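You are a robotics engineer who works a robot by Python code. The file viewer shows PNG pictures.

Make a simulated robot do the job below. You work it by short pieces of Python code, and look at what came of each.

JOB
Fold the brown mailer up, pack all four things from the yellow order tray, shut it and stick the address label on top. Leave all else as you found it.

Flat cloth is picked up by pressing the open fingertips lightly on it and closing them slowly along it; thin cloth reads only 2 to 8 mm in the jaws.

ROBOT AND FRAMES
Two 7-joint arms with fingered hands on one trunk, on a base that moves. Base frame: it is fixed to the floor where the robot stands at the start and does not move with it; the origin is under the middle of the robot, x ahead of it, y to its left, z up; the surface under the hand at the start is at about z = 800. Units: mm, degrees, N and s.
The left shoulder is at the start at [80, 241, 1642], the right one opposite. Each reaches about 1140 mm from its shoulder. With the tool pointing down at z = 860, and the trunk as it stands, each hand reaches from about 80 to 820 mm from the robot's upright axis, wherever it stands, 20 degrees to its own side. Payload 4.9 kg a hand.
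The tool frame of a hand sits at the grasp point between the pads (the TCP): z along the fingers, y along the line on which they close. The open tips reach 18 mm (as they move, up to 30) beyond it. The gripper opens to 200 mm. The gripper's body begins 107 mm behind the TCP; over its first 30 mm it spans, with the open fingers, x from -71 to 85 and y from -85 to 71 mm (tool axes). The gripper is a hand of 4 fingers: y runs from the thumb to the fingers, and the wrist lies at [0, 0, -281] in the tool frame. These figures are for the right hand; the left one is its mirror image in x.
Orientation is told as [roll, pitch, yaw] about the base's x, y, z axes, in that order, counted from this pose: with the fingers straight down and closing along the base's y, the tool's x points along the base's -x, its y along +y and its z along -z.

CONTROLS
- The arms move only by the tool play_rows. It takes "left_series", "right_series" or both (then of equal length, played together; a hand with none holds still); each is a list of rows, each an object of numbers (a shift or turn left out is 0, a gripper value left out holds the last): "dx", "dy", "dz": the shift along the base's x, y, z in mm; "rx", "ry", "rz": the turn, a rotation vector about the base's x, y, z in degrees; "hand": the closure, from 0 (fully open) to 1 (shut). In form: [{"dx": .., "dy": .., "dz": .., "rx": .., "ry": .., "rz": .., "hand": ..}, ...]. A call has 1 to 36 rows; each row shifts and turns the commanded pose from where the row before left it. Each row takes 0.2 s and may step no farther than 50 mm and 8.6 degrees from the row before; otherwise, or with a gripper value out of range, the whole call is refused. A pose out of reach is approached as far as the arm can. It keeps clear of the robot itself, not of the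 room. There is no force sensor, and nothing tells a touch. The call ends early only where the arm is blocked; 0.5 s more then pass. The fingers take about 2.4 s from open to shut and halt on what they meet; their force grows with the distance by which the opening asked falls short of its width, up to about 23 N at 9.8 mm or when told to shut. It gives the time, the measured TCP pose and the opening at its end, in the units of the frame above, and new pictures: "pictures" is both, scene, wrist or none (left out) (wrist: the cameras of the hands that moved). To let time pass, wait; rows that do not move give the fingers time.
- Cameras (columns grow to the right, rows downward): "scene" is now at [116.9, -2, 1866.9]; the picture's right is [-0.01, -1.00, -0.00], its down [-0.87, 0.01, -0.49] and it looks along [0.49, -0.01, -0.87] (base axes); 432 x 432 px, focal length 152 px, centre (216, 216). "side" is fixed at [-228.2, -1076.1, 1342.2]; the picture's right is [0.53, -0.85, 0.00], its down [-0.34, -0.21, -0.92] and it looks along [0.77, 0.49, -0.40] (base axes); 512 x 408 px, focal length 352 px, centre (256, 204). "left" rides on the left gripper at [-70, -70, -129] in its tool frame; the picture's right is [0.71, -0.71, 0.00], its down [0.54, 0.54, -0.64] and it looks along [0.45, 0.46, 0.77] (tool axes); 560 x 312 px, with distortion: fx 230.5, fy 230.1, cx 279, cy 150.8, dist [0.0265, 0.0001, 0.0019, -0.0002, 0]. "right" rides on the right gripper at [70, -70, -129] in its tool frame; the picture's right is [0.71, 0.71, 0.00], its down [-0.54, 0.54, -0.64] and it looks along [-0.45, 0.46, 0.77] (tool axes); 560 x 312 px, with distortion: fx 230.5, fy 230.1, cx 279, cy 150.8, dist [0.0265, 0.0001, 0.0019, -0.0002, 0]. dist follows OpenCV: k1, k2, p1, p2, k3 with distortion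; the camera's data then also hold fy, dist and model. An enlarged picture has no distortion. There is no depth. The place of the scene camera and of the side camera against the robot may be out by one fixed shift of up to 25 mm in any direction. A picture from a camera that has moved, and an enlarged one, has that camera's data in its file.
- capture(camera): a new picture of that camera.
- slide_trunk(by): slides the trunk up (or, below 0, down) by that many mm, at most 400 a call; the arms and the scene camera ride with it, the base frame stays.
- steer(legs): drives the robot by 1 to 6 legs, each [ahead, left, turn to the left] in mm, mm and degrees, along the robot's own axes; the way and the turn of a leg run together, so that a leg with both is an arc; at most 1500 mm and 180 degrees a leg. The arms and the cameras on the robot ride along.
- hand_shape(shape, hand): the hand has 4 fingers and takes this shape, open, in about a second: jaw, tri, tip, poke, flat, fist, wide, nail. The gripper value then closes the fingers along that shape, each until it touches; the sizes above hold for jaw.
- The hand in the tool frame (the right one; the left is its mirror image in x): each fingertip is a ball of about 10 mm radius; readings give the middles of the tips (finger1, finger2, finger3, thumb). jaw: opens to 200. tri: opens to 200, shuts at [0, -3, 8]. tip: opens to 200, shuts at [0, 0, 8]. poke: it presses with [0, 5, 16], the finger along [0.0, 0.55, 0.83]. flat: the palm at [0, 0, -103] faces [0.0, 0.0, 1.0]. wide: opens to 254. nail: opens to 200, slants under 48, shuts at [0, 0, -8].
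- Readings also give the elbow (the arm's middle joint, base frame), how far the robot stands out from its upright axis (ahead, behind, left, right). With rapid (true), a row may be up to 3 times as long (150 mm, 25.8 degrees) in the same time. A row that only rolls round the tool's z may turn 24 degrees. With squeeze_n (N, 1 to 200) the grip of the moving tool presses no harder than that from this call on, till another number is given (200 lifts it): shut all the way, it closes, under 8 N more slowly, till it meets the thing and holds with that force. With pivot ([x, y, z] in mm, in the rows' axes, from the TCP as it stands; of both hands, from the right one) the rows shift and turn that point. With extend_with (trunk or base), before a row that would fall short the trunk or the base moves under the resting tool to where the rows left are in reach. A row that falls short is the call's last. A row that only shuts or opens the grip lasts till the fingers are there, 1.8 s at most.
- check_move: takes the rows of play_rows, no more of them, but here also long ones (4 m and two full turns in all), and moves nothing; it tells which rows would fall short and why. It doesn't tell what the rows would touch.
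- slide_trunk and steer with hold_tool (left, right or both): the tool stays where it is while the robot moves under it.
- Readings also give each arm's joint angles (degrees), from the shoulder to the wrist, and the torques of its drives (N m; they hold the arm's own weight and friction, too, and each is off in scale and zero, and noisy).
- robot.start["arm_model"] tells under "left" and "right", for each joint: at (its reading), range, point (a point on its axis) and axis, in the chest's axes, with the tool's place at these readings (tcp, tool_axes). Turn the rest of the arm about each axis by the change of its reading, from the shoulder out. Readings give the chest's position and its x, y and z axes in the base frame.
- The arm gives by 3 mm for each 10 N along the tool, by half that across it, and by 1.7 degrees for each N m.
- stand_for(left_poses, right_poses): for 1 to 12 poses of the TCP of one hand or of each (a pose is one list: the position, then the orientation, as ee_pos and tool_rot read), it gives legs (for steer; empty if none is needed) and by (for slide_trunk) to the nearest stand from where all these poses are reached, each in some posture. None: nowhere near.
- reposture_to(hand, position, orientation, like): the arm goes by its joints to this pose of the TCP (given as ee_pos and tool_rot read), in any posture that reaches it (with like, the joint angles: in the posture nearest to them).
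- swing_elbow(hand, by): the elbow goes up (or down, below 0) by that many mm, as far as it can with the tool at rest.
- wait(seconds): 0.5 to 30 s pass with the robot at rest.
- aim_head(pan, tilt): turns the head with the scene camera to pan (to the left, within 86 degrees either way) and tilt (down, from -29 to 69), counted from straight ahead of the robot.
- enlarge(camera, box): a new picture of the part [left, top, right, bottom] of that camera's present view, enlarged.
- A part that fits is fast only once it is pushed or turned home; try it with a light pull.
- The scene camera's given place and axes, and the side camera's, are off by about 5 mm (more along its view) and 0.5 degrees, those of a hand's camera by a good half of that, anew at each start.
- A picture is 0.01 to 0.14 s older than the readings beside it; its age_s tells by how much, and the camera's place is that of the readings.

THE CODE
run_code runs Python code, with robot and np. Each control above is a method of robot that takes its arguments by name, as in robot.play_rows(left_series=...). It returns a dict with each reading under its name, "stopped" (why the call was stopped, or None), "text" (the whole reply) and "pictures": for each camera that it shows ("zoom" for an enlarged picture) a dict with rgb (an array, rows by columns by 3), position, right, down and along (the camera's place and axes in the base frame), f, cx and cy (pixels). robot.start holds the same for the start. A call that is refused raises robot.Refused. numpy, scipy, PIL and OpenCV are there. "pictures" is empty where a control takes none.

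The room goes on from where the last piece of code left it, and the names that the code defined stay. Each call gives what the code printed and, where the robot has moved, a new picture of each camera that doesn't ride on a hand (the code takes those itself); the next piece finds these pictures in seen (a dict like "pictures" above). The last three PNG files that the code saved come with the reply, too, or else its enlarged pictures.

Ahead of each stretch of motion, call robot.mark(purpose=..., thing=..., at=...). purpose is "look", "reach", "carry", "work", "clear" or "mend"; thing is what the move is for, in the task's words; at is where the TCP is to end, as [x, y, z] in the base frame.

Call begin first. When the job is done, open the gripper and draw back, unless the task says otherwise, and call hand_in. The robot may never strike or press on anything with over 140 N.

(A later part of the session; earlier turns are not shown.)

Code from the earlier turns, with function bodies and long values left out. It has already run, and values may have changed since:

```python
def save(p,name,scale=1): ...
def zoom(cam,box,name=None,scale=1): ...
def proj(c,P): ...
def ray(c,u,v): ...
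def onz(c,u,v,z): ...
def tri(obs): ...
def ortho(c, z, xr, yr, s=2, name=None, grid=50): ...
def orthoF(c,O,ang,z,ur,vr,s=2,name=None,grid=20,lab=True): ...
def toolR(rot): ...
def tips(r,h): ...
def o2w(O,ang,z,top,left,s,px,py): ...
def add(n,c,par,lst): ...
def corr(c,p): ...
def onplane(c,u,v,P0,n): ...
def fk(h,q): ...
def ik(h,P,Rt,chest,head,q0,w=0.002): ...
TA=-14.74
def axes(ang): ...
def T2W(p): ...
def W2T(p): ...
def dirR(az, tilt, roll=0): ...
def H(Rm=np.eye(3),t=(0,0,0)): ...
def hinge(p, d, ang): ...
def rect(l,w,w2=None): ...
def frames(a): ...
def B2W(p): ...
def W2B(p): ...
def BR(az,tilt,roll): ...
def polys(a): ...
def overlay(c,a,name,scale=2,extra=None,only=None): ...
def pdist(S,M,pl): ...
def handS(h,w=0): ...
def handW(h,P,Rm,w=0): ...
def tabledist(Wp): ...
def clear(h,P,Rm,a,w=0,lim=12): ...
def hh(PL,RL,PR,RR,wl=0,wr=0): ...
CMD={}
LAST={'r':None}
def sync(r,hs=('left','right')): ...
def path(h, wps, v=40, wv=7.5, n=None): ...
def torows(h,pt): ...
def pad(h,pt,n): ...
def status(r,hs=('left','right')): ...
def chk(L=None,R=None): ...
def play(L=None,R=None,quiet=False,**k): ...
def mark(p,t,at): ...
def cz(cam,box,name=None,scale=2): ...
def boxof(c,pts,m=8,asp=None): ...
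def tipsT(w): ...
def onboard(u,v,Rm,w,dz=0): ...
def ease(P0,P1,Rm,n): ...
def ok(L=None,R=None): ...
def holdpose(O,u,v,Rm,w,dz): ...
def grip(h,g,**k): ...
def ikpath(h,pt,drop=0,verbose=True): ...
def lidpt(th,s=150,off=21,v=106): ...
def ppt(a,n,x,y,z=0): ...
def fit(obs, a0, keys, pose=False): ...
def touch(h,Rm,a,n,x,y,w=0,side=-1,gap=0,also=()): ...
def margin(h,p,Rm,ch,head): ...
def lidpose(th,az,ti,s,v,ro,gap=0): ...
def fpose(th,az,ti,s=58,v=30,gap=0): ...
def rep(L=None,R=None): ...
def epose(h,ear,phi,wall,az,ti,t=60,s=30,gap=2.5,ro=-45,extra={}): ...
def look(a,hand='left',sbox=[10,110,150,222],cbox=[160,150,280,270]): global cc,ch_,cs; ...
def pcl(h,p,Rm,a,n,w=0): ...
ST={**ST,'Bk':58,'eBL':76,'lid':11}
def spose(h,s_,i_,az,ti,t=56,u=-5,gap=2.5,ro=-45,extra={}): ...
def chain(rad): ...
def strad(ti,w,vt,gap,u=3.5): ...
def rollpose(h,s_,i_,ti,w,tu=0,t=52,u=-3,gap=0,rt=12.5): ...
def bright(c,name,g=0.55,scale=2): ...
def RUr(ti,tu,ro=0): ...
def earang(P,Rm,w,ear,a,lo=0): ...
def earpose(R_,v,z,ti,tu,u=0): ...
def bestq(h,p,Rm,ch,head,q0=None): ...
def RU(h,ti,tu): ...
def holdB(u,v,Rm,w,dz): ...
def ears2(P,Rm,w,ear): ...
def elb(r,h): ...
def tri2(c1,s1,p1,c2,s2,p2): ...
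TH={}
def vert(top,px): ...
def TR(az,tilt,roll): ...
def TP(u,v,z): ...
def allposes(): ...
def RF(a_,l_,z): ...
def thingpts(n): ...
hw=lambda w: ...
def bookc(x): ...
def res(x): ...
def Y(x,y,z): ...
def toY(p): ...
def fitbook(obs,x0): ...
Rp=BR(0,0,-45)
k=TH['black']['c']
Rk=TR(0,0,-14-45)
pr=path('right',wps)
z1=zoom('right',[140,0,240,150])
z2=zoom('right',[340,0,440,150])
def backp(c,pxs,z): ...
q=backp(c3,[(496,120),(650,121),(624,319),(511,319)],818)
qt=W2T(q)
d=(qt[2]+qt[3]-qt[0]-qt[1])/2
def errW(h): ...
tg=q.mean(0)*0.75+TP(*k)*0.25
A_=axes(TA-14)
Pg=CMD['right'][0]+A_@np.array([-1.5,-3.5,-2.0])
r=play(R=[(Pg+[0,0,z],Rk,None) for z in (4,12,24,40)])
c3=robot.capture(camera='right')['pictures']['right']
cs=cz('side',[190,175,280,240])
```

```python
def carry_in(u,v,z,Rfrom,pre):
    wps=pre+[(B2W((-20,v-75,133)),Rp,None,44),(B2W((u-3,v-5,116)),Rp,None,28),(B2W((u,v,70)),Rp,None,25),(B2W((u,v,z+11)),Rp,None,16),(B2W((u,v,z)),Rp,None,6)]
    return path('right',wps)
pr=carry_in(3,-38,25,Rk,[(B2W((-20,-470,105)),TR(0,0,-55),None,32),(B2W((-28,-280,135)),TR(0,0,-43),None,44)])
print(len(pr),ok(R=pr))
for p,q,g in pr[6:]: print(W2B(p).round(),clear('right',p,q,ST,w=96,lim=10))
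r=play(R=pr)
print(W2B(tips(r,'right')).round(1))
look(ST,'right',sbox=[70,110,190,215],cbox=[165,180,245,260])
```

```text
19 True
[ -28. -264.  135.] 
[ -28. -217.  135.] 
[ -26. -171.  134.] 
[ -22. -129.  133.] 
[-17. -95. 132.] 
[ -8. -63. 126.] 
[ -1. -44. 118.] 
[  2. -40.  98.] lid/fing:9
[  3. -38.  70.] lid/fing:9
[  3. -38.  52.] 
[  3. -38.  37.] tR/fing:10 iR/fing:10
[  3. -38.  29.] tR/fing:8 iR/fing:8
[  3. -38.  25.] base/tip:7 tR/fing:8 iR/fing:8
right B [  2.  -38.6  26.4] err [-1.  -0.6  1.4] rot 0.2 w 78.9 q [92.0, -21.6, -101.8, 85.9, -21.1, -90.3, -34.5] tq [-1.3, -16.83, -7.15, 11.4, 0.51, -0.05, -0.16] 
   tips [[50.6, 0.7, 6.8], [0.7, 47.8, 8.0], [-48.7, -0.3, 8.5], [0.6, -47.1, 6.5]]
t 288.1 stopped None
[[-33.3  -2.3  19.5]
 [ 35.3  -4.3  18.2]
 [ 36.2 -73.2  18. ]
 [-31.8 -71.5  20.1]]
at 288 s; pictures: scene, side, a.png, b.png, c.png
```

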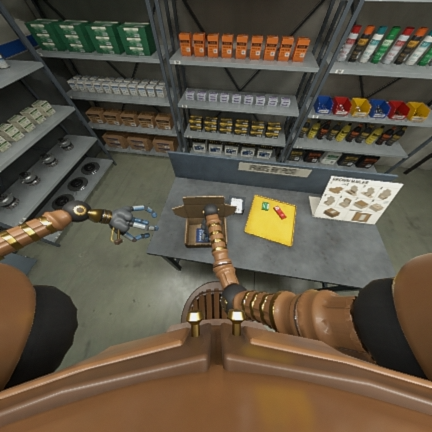

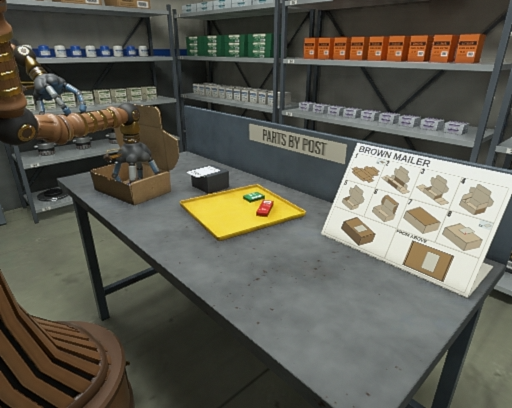

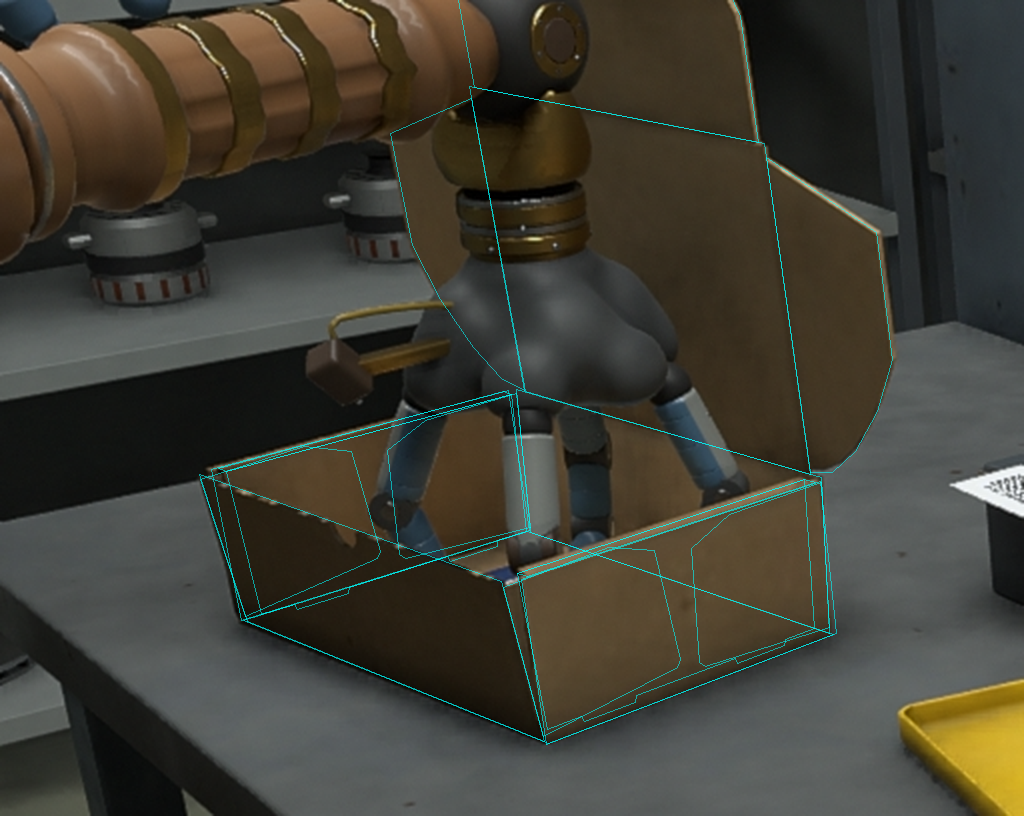

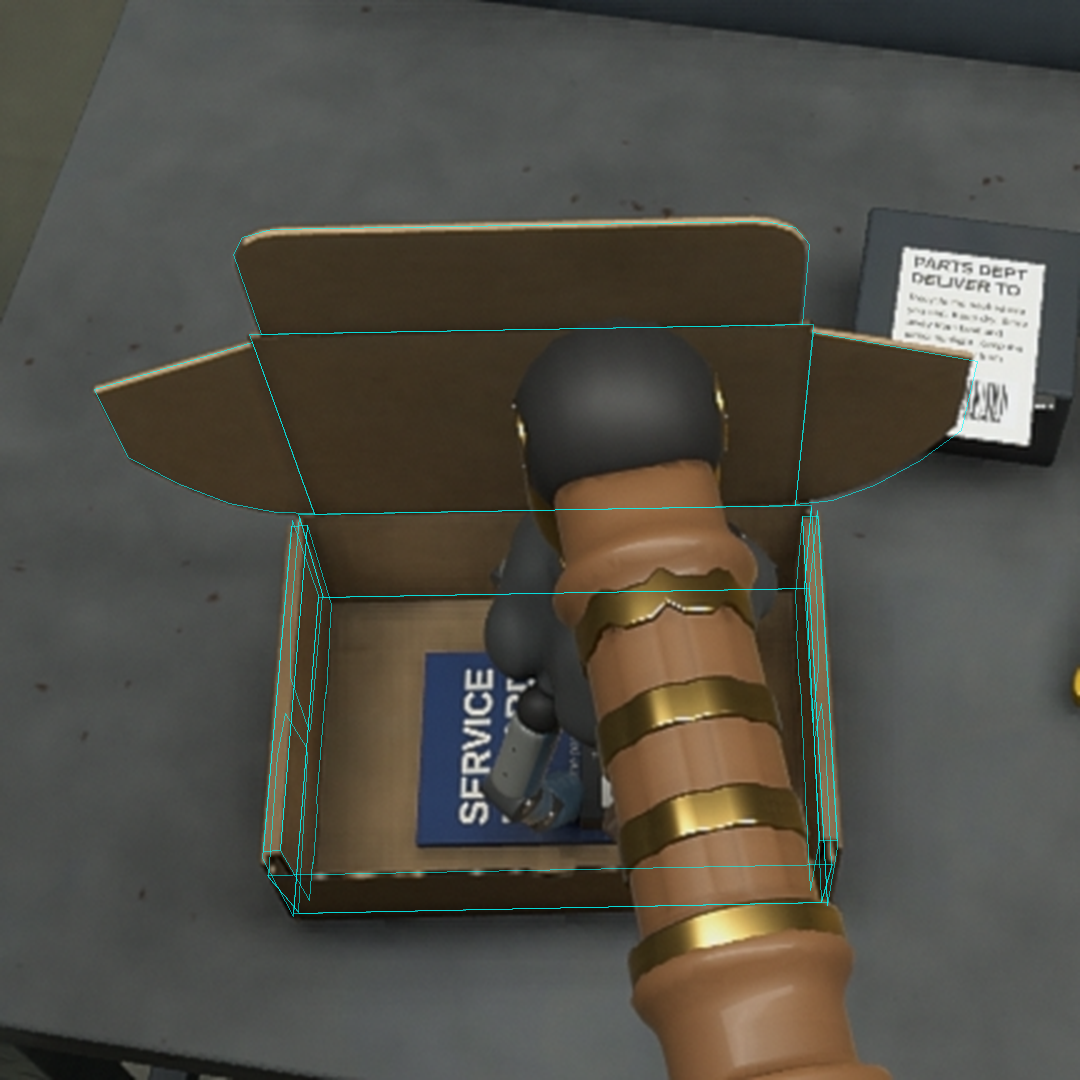

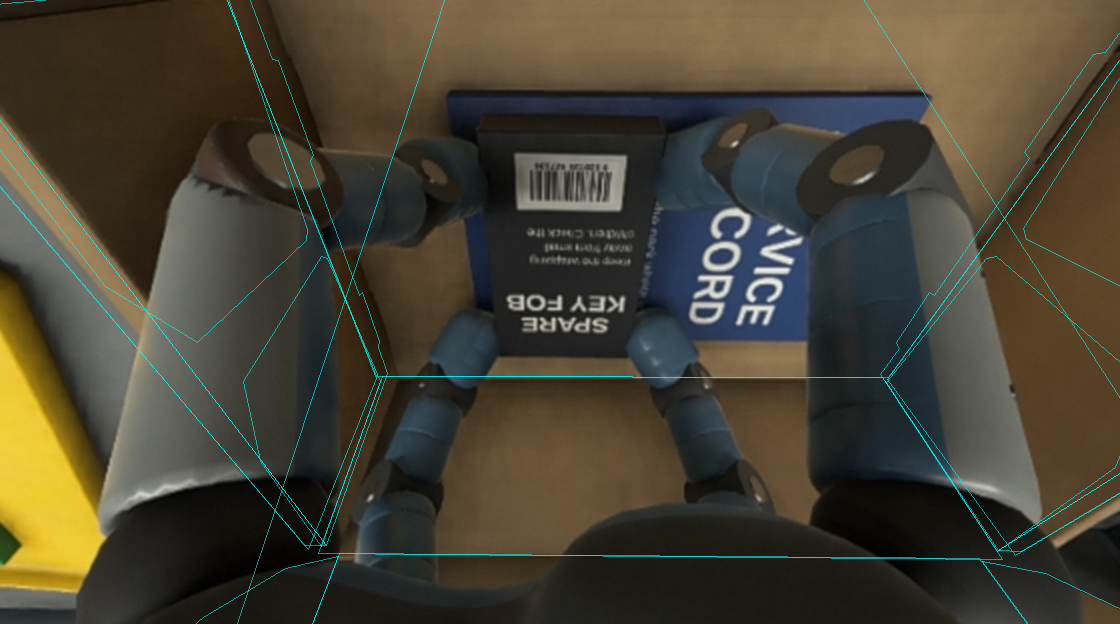

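```python
P0=CMD['right'][0].copy()
k=TH['red']['c'];Rk=TR(0,0,33.2-45)
mark('clear','black spare key fob box',B2W((-3,-42,118)))
pr=[(P0,Rp,hw(97))]+path('right',[(B2W((2,-38,55)),Rp,None,18),(B2W((-3,-42,118)),Rp,None,32)])
r=play(R=pr,squeeze_n=200,quiet=True)
wps=[(B2W((-18,-110,136)),Rp,hw(86),36),(B2W((-5,-260,135)),TR(0,0,-28),None,44),(B2W((110,-470,100)),TR(0,0,-15),None,44),(TP(k[0],k[1],852),Rk,None,28)]
pr=path('right',wps)
print(len(pr),ok(R=pr))
for p,q,g in pr: 
    S=handW('right',p,q,96);lab=np.linalg.norm(S[:,None,:3]-thingpts('label')[None],axis=2).min()
    print(W2B(p).round(),clear('right',p,q,ST,w=96,lim=14),round(lab))
```

```text
right hand would fall short: row 8, 9, 10, 11, 12, 13, 14, 15 (row 8: joint 1 at its end (1 is at the shoulder); short by 44.0 mm and 2.0 degrees; another posture of the arm reaches the last pose; with extend_with the robot looks for a place from which the rows are in reach)
right fingertips at the last pose, as now bent (base frame): [[709.0, -472.0, 846.0], [787.0, -445.0, 846.0], [813.0, -524.0, 846.0], [735.0, -550.0, 846.0]]
15 False
[-14. -73. 130.]  136
[ -18. -108.  136.]  133
[ -15. -147.  136.]  128
[ -11. -191.  136.]  112
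[  -7. -235.  135.]  111
[  -3. -276.  135.]  111
[  11. -318.  132.]  103
[  33. -359.  126.]  105
[  58. -398.  119.]  121
[  83. -433.  111.]  143
[ 105. -463.  102.]  165
[ 122. -487.   93.]  182
[ 137. -508.   80.]  190
[ 150. -526.   66.]  197
[ 163. -540.   50.]  204
at 291 s; pictures: scene, side
```

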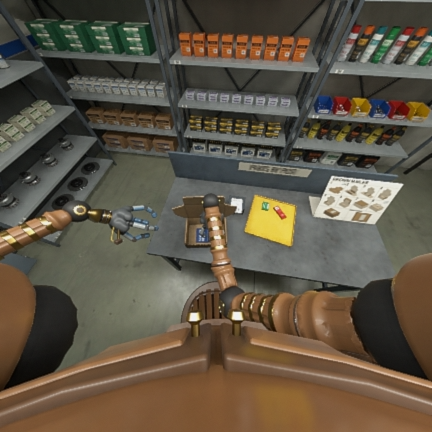

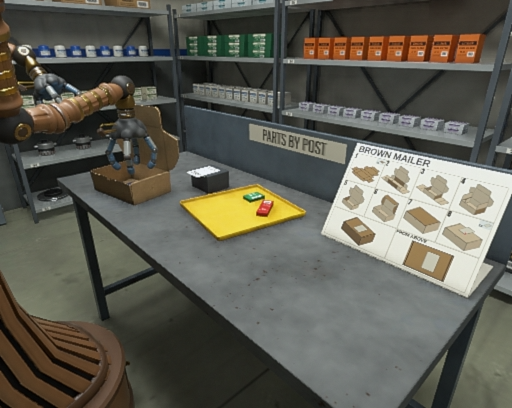

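```python
print([j['range'] for j in robot.start['arm_model']['right']['joints']] if 'joints' in robot.start['arm_model']['right'] else robot.start['arm_model']['right'])
print(LAST['r']['right_joint angles'],elb(LAST['r'],'right'))
alts={
'a':[(B2W((-18,-110,136)),Rp,hw(86),36),(B2W((-5,-260,135)),TR(0,0,-35),None,44),(B2W((110,-470,100)),TR(0,0,-25),None,44),(TP(k[0],k[1],852),Rk,None,28)],
'b':[(B2W((-18,-110,136)),Rp,hw(86),36),(B2W((-25,-280,132)),TR(0,0,-35),None,44),(B2W((60,-480,100)),TR(0,0,-25),None,44),(TP(k[0],k[1],852),Rk,None,28)],
'c':[(B2W((-10,-110,136)),Rp,hw(86),36),(B2W((20,-260,150)),TR(0,0,-28),None,44),(B2W((130,-470,110)),TR(0,0,-15),None,44),(TP(k[0],k[1],852),Rk,None,28)],
'd':[(B2W((-18,-110,136)),Rp,hw(86),30),(B2W((-5,-260,135)),TR(0,0,-28),None,32),(B2W((110,-470,100)),TR(0,0,-15),None,32),(TP(k[0],k[1],852),Rk,None,28)],
}
for n,w in alts.items(): print(n,rep(R=path('right',w)))
```

```text
{'at': [37.46, 17.5, -32.93, 95.58, 10.02, -110.0, -92.29], 'range': [[-107.0, 107.0], [-66.0, 124.0], [-147.0, 147.0], [2.0, 147.0], [-164.0, 164.0], [-115.0, 115.0], [-172.0, 172.0]], 'point': [[74.0, -240.0, 110.8], [74.4, -240.0, 0.5], [106.9, -264.7, -127.3], [222.6, -324.4, -415.0], [360.2, -337.1, -407.3], [623.3, -347.5, -309.9], [623.6, -347.5, -379.9]], 'axis': [[0.0034, -0.0005, -1.0], [-0.6082, -0.7937, -0.0016], [0.242, -0.1835, -0.9528], [-0.0995, -0.9815, 0.1637], [0.9371, -0.0371, 0.3472], [-0.0397, -0.9992, 0.0005], [0.0055, -0.0007, -1.0]], 'slides': [False, False, False, False, False, False, False], 'tcp': [624.8, -347.7, -590.6], 'tool_axes': [[-1.0, -0.0003, -0.0055], [-0.0003, 1.0, -0.0007], [0.0055, -0.0007, -1.0]]}
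[89.5, -22.5, -102.6, 98.7, -22.5, -102.7, -36.2] [ 118.  -61. 1148.]
a right hand would fall short: row 8, 9, 10, 11, 12, 13, 14, 15 (row 8: joint 1 at its end (1 is at the shoulder); short by 44.0 mm and 2.0 degrees; another posture of the arm reaches the last pose; with extend_with the robot looks 
b every row is in reach
c right hand would fall short: row 7, 8, 9, 10, 11, 12, 13, 14, 15 (row 7: joint 1 at its end (1 is at the shoulder); short by 43.0 mm and 2.0 degrees; another posture of the arm reaches the last pose; with extend_with the robot loo
d right hand would fall short: row 10, 11, 12, 13, 14, 15, 16, 17, 18, 19 (row 10: joint 1 at its end (1 is at the shoulder); short by 16.0 mm and 1.0 degrees; another posture of the arm reaches the last pose; with extend_with the r
at 291 s; pictures: scene, side
```

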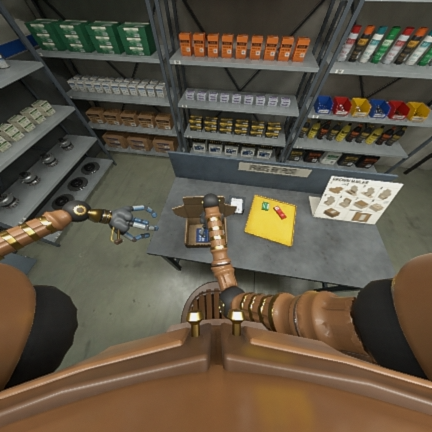

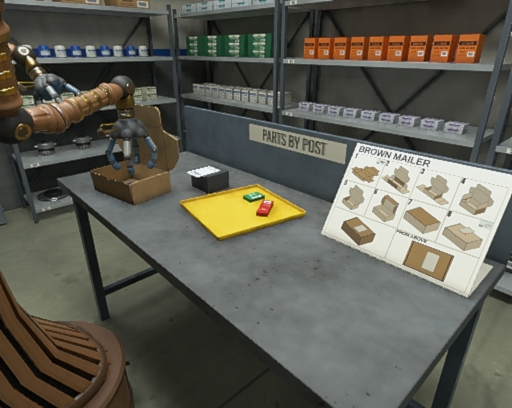

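```python
pr=path('right',alts['b'])
mark('reach','red touch-up paint box',TP(k[0],k[1],823))
r=play(R=pr)
c3=robot.capture(camera='right')['pictures']['right'];overlay(c3,None,'c.png',2,extra=np.vstack([thingpts('red'),thingpts('green')])-[0,0,1.2])
print(elb(r,'right'))
```

```text
right B [ 163.4 -542.    51.3] err [ 0.8 -1.8  1.3] rot 0.1 w 85.7 q [52.1, 36.9, -59.1, 62.1, 31.2, -83.9, -70.7] tq [-0.98, 28.95, 3.69, 10.72, 0.42, 0.05, -0.12] 
   tips [[52.8, 0.2, 8.1], [0.3, 51.8, 8.2], [-51.8, 0.1, 7.2], [0.2, -53.1, 7.6]]
t 294.2 stopped None
[ 278. -444. 1214.]
at 294 s; pictures: scene, side, c.png
```

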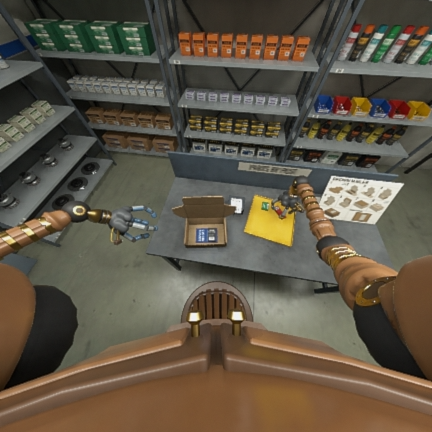

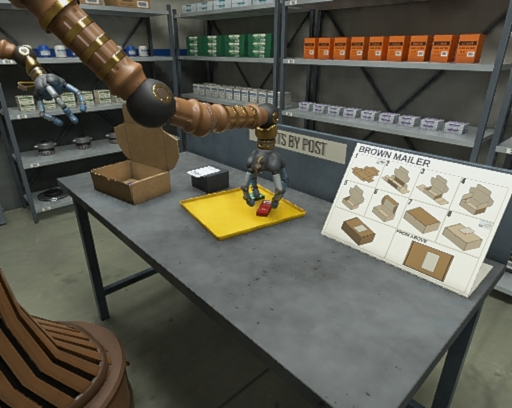

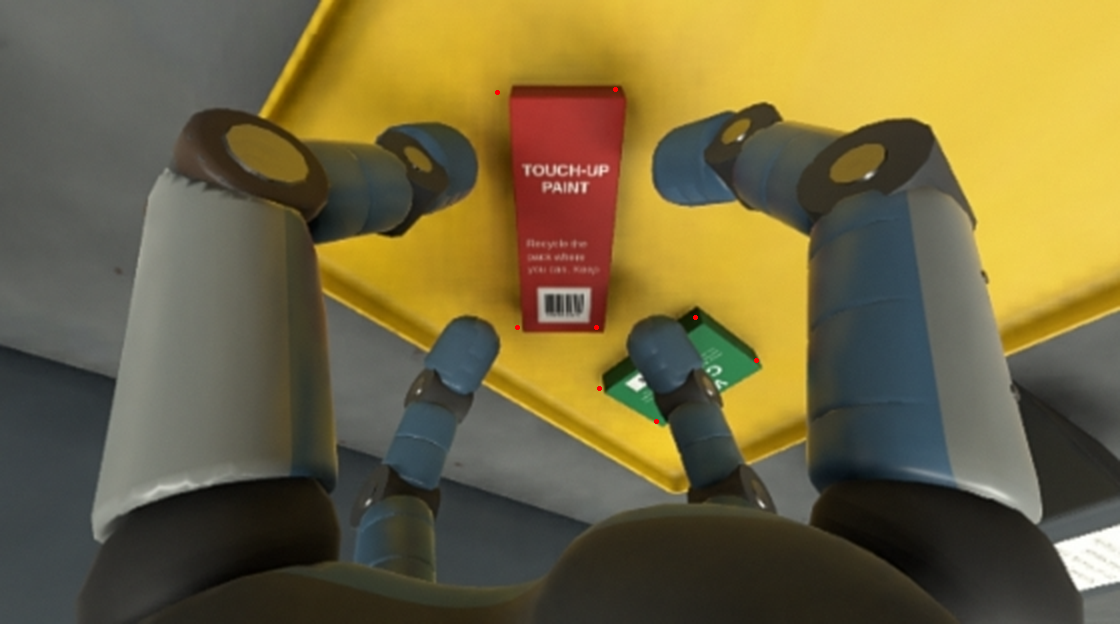

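```python
q=backp(c3,[(510,98),(626,98),(604,331),(524,331)],818);print(W2T(q.mean(0)),W2T(np.array(r['right_ee_pos'])))
A_=axes(TA+33.2)
Pg=CMD['right'][0]+A_@np.array([1.5,0.3,0]);Pg[2]=822.0
mark('reach','red touch-up paint box',Pg)
r=play(R=path('right',[(Pg+[0,0,14],Rk,None,10),(Pg,Rk,None,6)])+[(Pg,Rk,1.0)]+[(Pg,Rk,None)]*3,squeeze_n=8)
print(W2T(tips(r,'right')).round(1))
mark('carry','red touch-up paint box',B2W((4,38,26)))
r=play(R=[(Pg+[0,0,z],Rk,None) for z in (4,12,24,40)])
c3=robot.capture(camera='right')['pictures']['right'];overlay(c3,None,'c.png',2)
cs=cz('side',[220,160,310,225]);overlay(cs,None,'a.png',2)
```

```text
[ 268.84969094 -607.07487736  818.        ] [ 269.78075945 -613.13694378  853.3       ]
right B [ 162.6 -539.4   22.4] err [-1.3 -0.   2.4] rot 0.3 w 59.4 q [49.7, 36.8, -58.6, 56.9, 31.2, -79.4, -71.5] tq [-1.03, 29.06, 3.64, 10.47, 0.39, 0.04, -0.14] 
   tips [[35.0, 1.7, 6.2], [2.3, 36.3, 7.5], [-36.0, -0.9, 7.3], [-0.5, -36.6, 7.0]]
t 297.9 stopped None
[[ 234.6 -601.9  818. ]
 [ 273.7 -574.7  816.9]
 [ 303.6 -618.9  817.3]
 [ 261.6 -646.6  817.4]]
right B [ 164.6 -538.8   61.7] err [0.6 0.5 1.7] rot 0.3 w 59.0 q [52.6, 37.2, -60.0, 63.6, 31.6, -84.7, -69.7] tq [-1.48, 29.54, 4.67, 10.99, 0.48, 0.08, -0.19] 
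   tips [[36.3, 0.4, 7.4], [2.3, 36.3, 7.5], [-36.0, -0.9, 7.3], [-0.5, -36.6, 7.0]]
t 299.2 stopped None
at 299 s; pictures: scene, side, c.png, a.png
```

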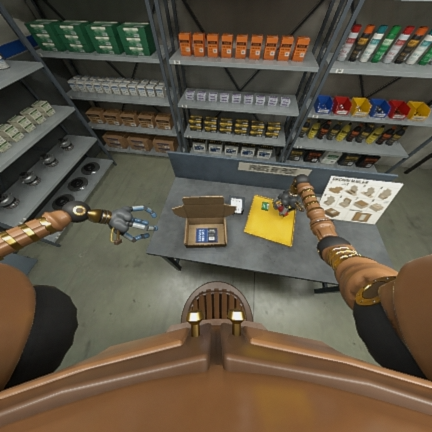

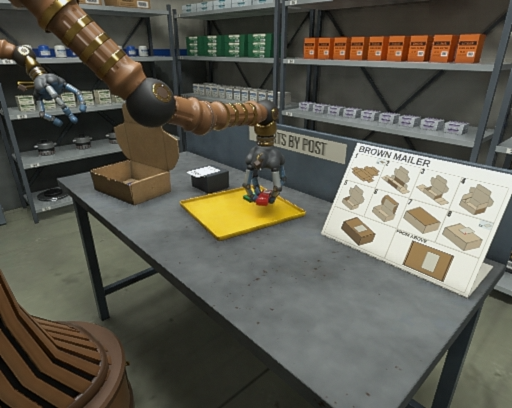

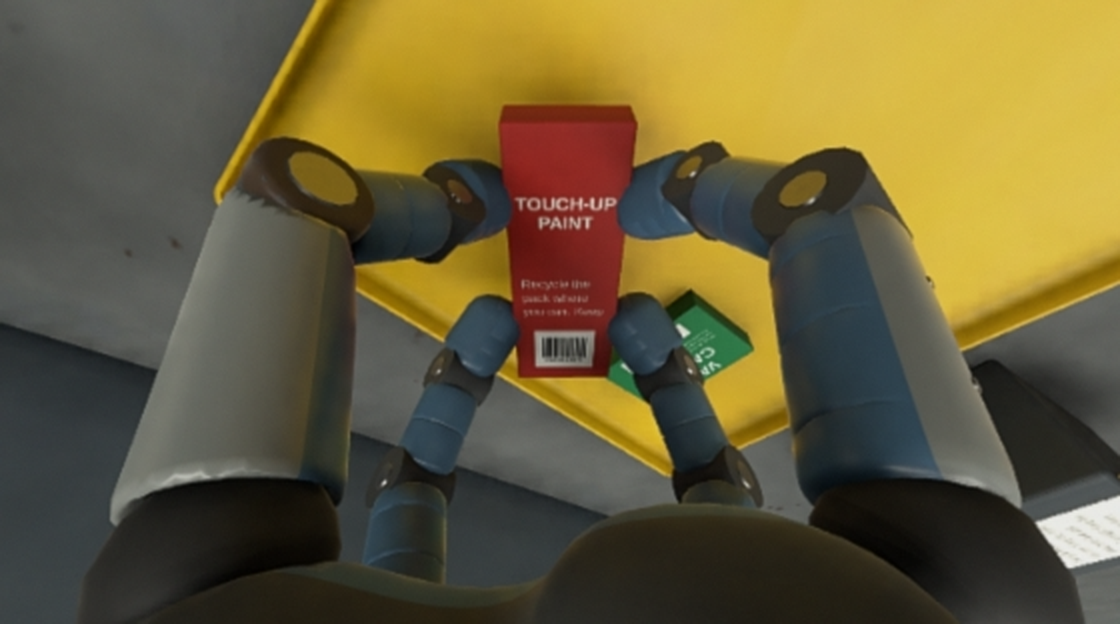

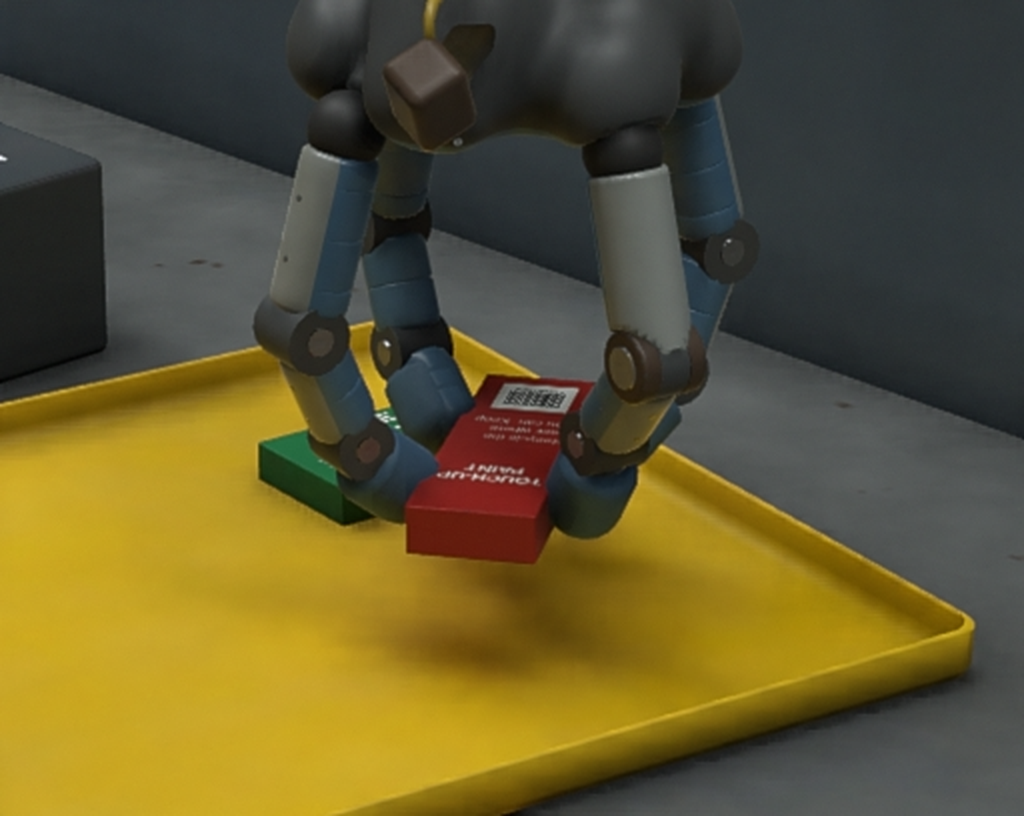

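```python
pr=carry_in(3,41,26,Rk,[(B2W((70,-470,110)),TR(0,0,-22),None,34),(B2W((-22,-260,135)),TR(0,0,-33),None,44)])
good=ok(R=pr);print(len(pr),good)
for p,q,g in pr[6:]: 
    c_=clear('right',p,q,ST,w=76,lim=10)
    if c_: print(W2B(p).round(),c_)
if good:
    r=play(R=pr)
    print(W2B(tips(r,'right')).round(1),elb(r,'right'))
    look(ST,'right',sbox=[70,110,190,215],cbox=[165,180,245,260])
```

```text
23 True
[ 3. 41. 38.] tL/fing:10 iL/fing:10
[ 3. 41. 30.] tL/fing:9 iL/fing:9
[ 3. 41. 26.] base/tip:8 tL/fing:9 iL/fing:9
right B [ 1.9 40.1 28.1] err [-1.1 -0.9  2.1] rot 0.2 w 59.4 q [95.6, -27.1, -108.1, 78.3, -25.7, -87.5, -29.6] tq [-1.21, -23.34, -8.64, 11.67, 0.57, -0.03, -0.12] 
   tips [[36.3, 0.4, 7.4], [0.7, 36.0, 7.0], [-36.0, -0.9, 7.3], [-0.5, -36.6, 7.0]]
t 304.1 stopped None
[[-23.5  66.   20.6]
 [ 26.8  66.1  21. ]
 [ 26.8  14.1  20.9]
 [-23.5  13.8  21.2]] [ 140.  -30. 1165.]
at 304 s; pictures: scene, side, a.png, b.png, c.png
```

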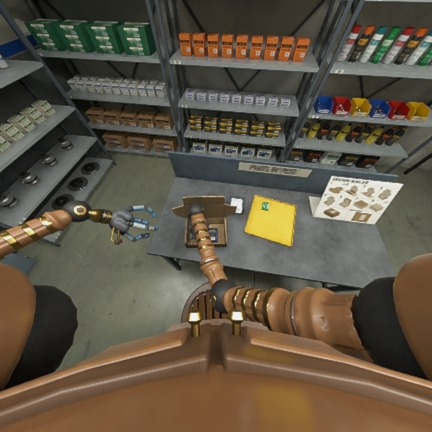

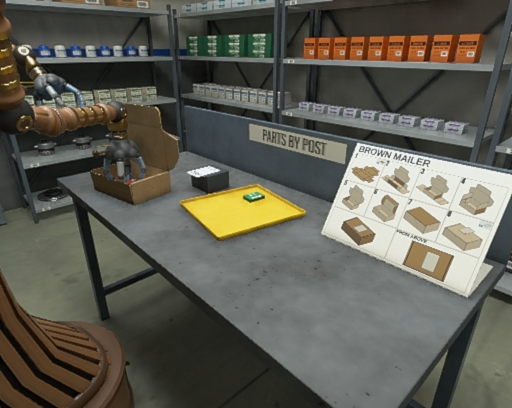

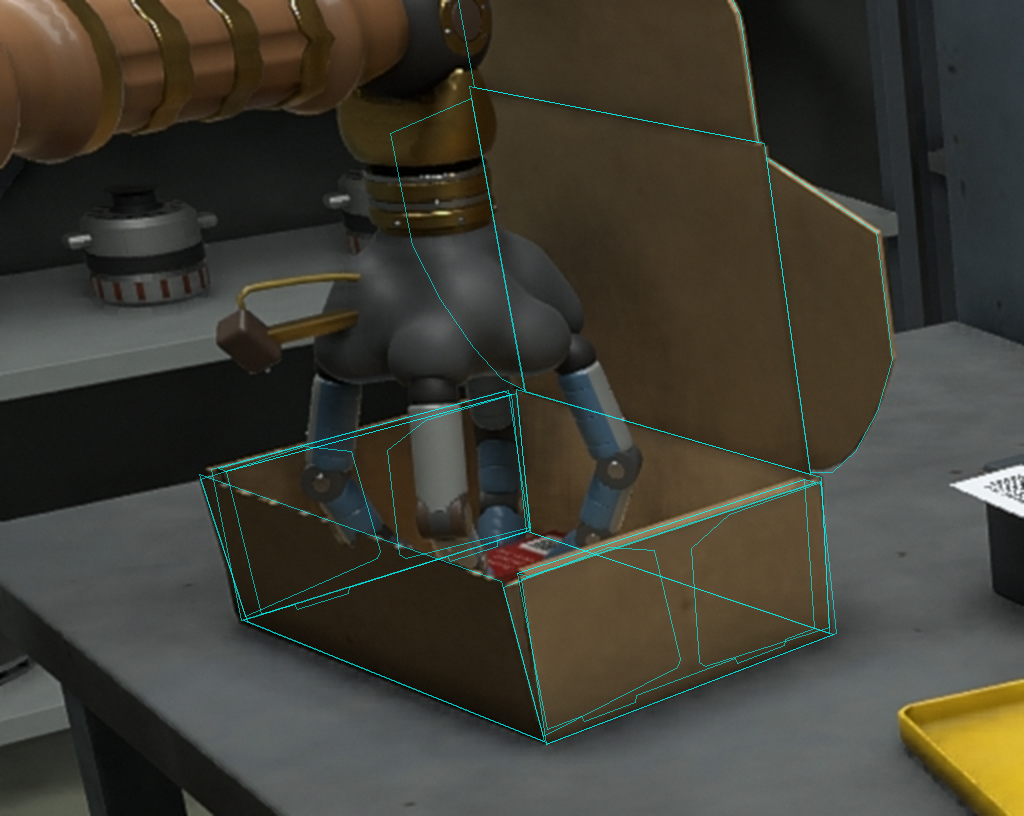

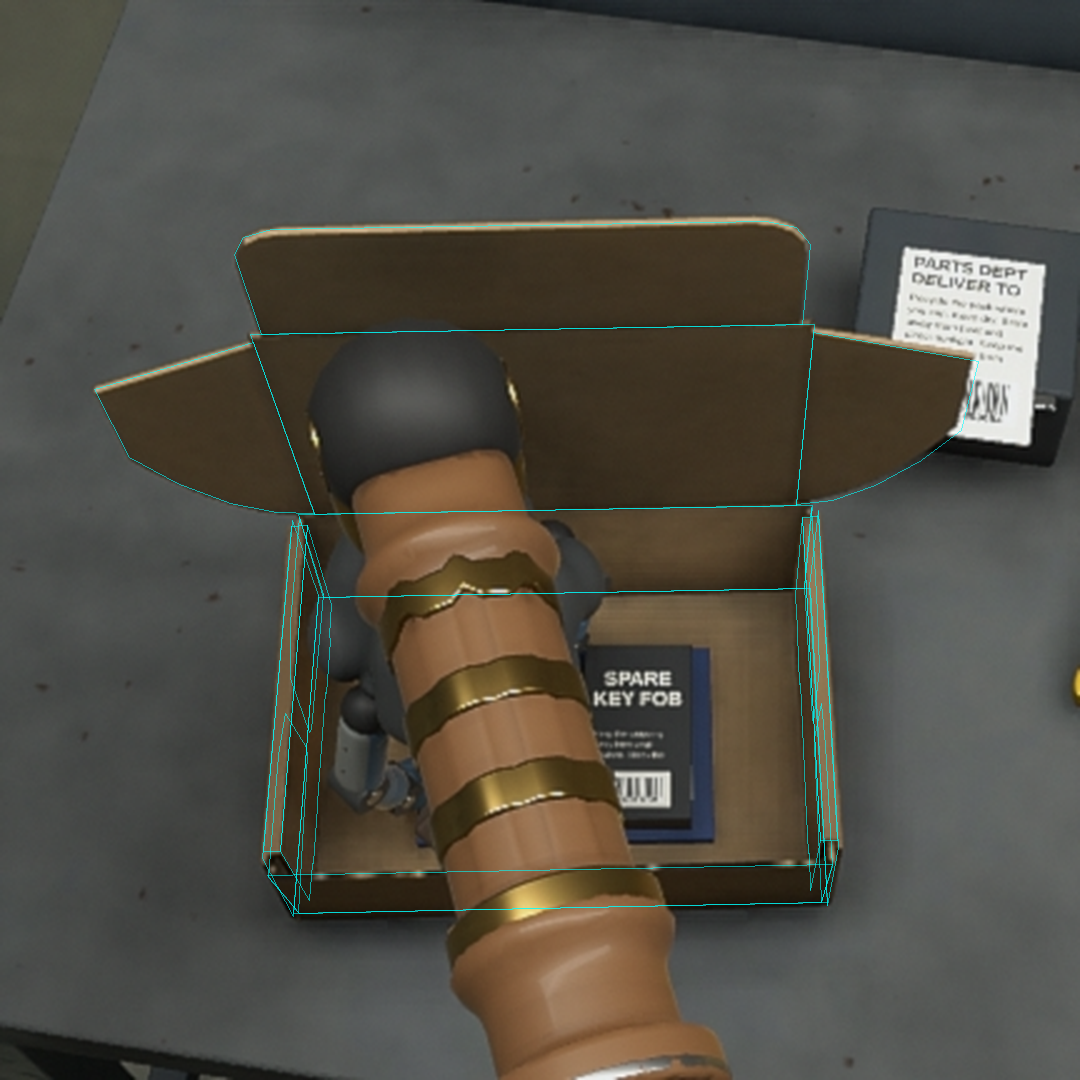

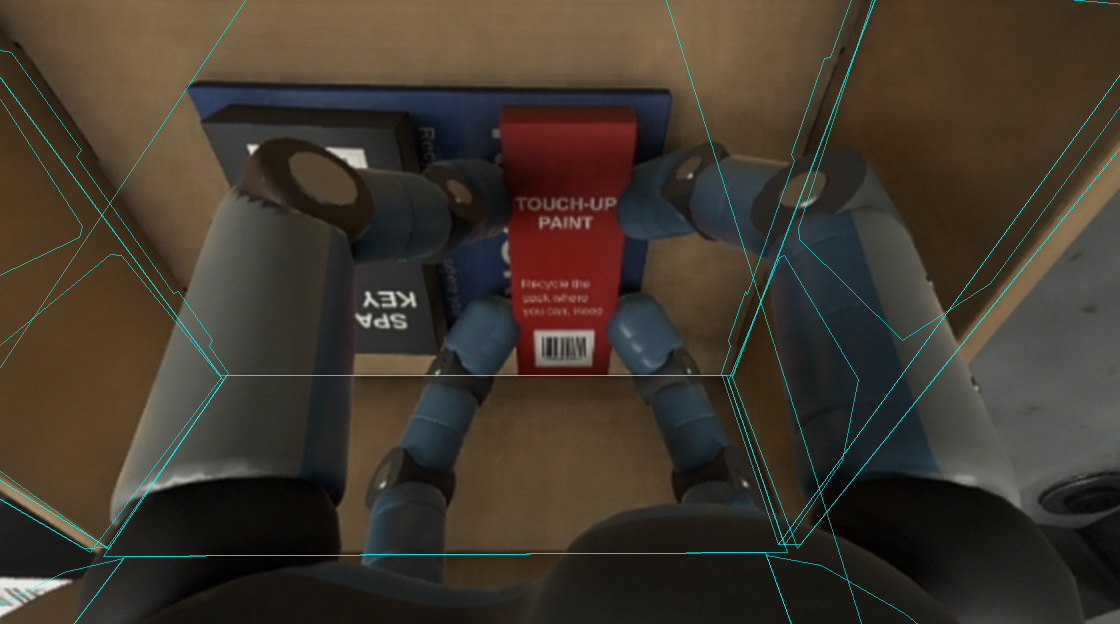

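```python
P0=CMD['right'][0].copy()
k=TH['green']['c']+np.array([1.0,1.5,0]);Rk=TR(0,0,-7)
mark('clear','red touch-up paint box',B2W((-3,37,118)))
pr=[(P0,Rp,hw(74))]+path('right',[(B2W((2,41,55)),Rp,None,18),(B2W((-3,37,118)),Rp,None,32)])
r=play(R=pr,squeeze_n=200,quiet=True)
alts={
'b':[(B2W((-18,-50,136)),Rp,hw(88),36),(B2W((-25,-280,132)),TR(0,0,-35),None,44),(B2W((90,-420,110)),TR(0,0,-22),None,44),(TP(k[0],k[1],852),Rk,None,32)],
'c':[(B2W((-18,-50,136)),Rp,hw(88),36),(B2W((-25,-300,132)),TR(0,0,-35),None,44),(B2W((60,-440,110)),TR(0,0,-22),None,44),(TP(k[0],k[1],852),Rk,None,32)],
}
for n,w in alts.items():
    pr=path('right',w);m=1e9
    for p,q,g in pr:
        S=handW('right',p,q,88);t_=W2T(S[:,:3]);d=np.linalg.norm(np.maximum(np.stack([np.maximum(183-t_[:,0],t_[:,0]-323),np.maximum(-345-t_[:,1],t_[:,1]+227),t_[:,2]-875],1),0),axis=1)-S[:,3];m=min(m,d.min())
    print(n,rep(R=pr),m,[c_ for c_ in [clear('right',p,q,ST,w=88,lim=12) for p,q,g in pr] if c_])
```

```text
b every row is in reach 67.26658526680554 []
c every row is in reach 67.26658526680554 []
at 306 s; pictures: scene, side
```

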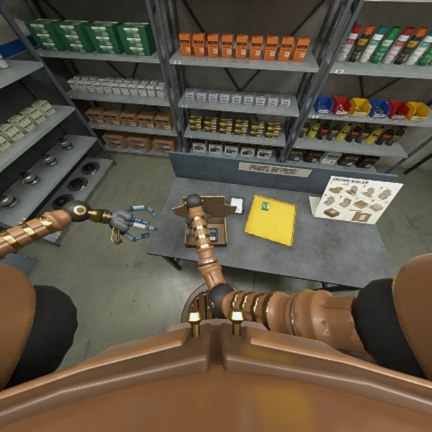

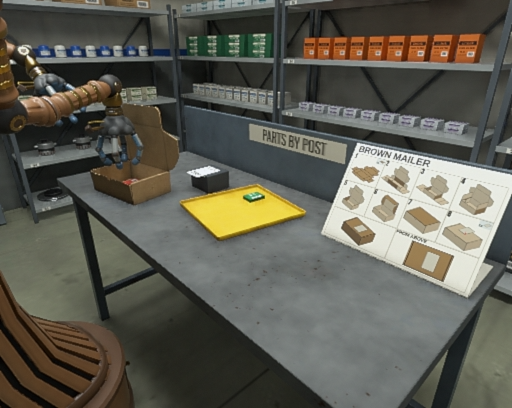

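```python
pr=path('right',alts['b'])
mark('reach','green valve caps box',TP(k[0],k[1],823))
r=play(R=pr)
c3=robot.capture(camera='right')['pictures']['right'];overlay(c3,None,'c.png',2,extra=thingpts('green')-[0,0,1.2])
print(elb(r,'right'))
cs=cz('side',[220,160,310,225]);overlay(cs,None,'a.png',2,extra=tips(r,'right')-[0,0,31])
```

```text
right B [ 223.3 -443.5   49.2] err [-0.4  0.2 -0.8] rot 0.3 w 87.7 q [37.4, 40.7, -56.7, 53.7, 33.4, -80.3, -67.5] tq [-0.36, 31.0, 4.03, 10.3, 0.24, -0.16, -0.15] 
   tips [[54.0, -0.3, 8.1], [-0.1, 53.0, 8.6], [-52.2, 0.0, 8.2], [0.4, -53.1, 8.4]]
t 310.8 stopped None
[ 343. -398. 1239.]
at 311 s; pictures: scene, side, c.png, a.png
```

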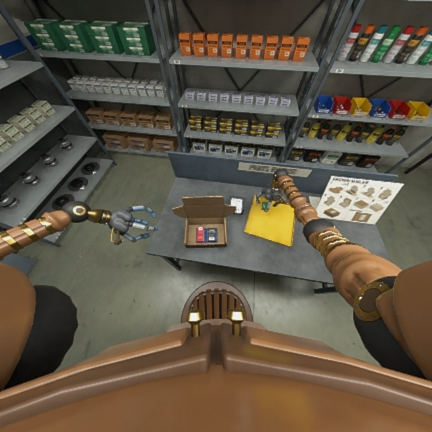

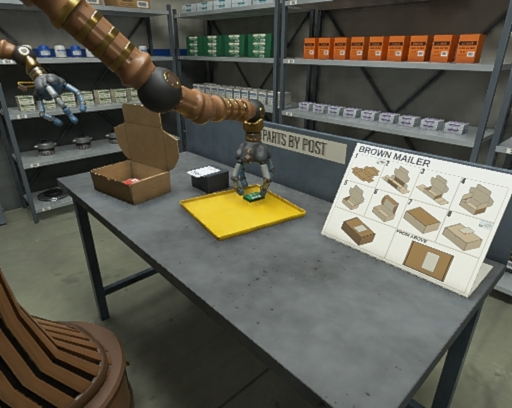

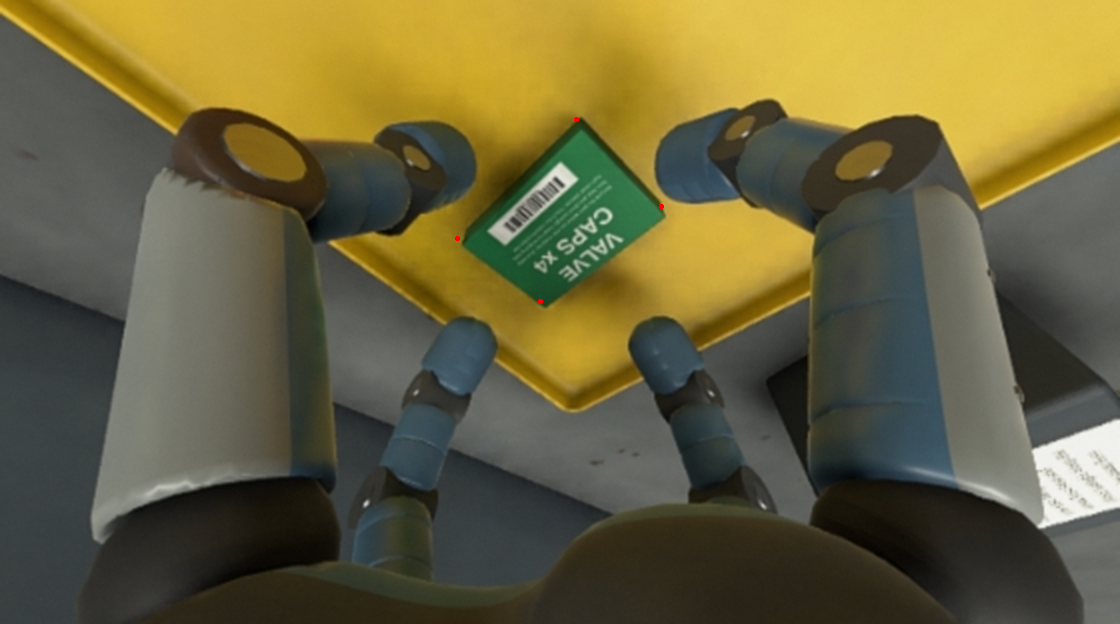

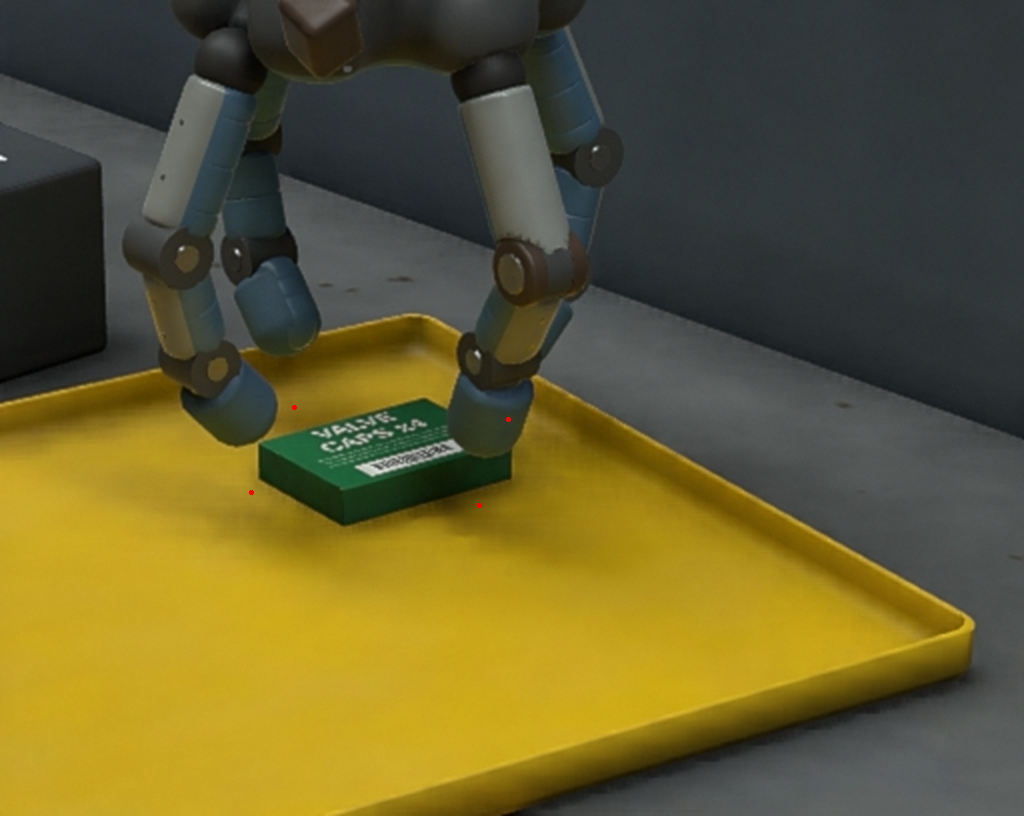

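```python
Pg=CMD['right'][0]+axes(TA)@np.array([1.0,0.5,0]);Pg[2]=822.0
mark('reach','green valve caps box',Pg)
r=play(R=path('right',[(Pg+[0,0,14],Rk,None,10),(Pg,Rk,None,6)])+[(Pg,Rk,1.0)]+[(Pg,Rk,None)]*4,squeeze_n=8)
print(W2T(tips(r,'right')).round(1))
mark('carry','green valve caps box',B2W((3,-38,42)))
r=play(R=[(Pg+[0,0,z],Rk,None) for z in (4,12,24,40)])
c3=robot.capture(camera='right')['pictures']['right'];overlay(c3,None,'c.png',2)
cs=cz('side',[220,160,310,225]);overlay(cs,None,'a.png',2)
```

```text
right B [ 222.8 -443.3   22. ] err [-1.9  0.   2. ] rot 0.3 w 56.1 q [34.3, 41.3, -55.8, 47.0, 34.2, -75.6, -69.0] tq [-0.75, 30.02, 2.58, 8.53, 0.31, 0.02, -0.2] 
   tips [[45.1, -0.4, 7.2], [-0.5, 31.5, 8.3], [-44.0, 0.3, 7.4], [0.1, -34.9, 7.9]]
t 314.1 stopped None
[[ 266.3 -500.6  816.6]
 [ 315.4 -474.4  815.7]
 [ 354.8 -510.6  816.8]
 [ 306.8 -540.2  816.1]]
right B [ 223.1 -442.5   61.6] err [-1.7  0.9  1.6] rot 0.3 w 55.9 q [37.7, 40.5, -56.0, 55.7, 32.7, -82.1, -67.2] tq [-1.13, 30.97, 3.7, 10.13, 0.47, 0.06, -0.18] 
   tips [[43.5, -0.3, 7.1], [-0.4, 30.4, 6.7], [-42.3, -0.3, 6.9], [0.0, -32.8, 7.9]]
t 315.9 stopped None
at 316 s; pictures: scene, side, c.png, a.png
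```

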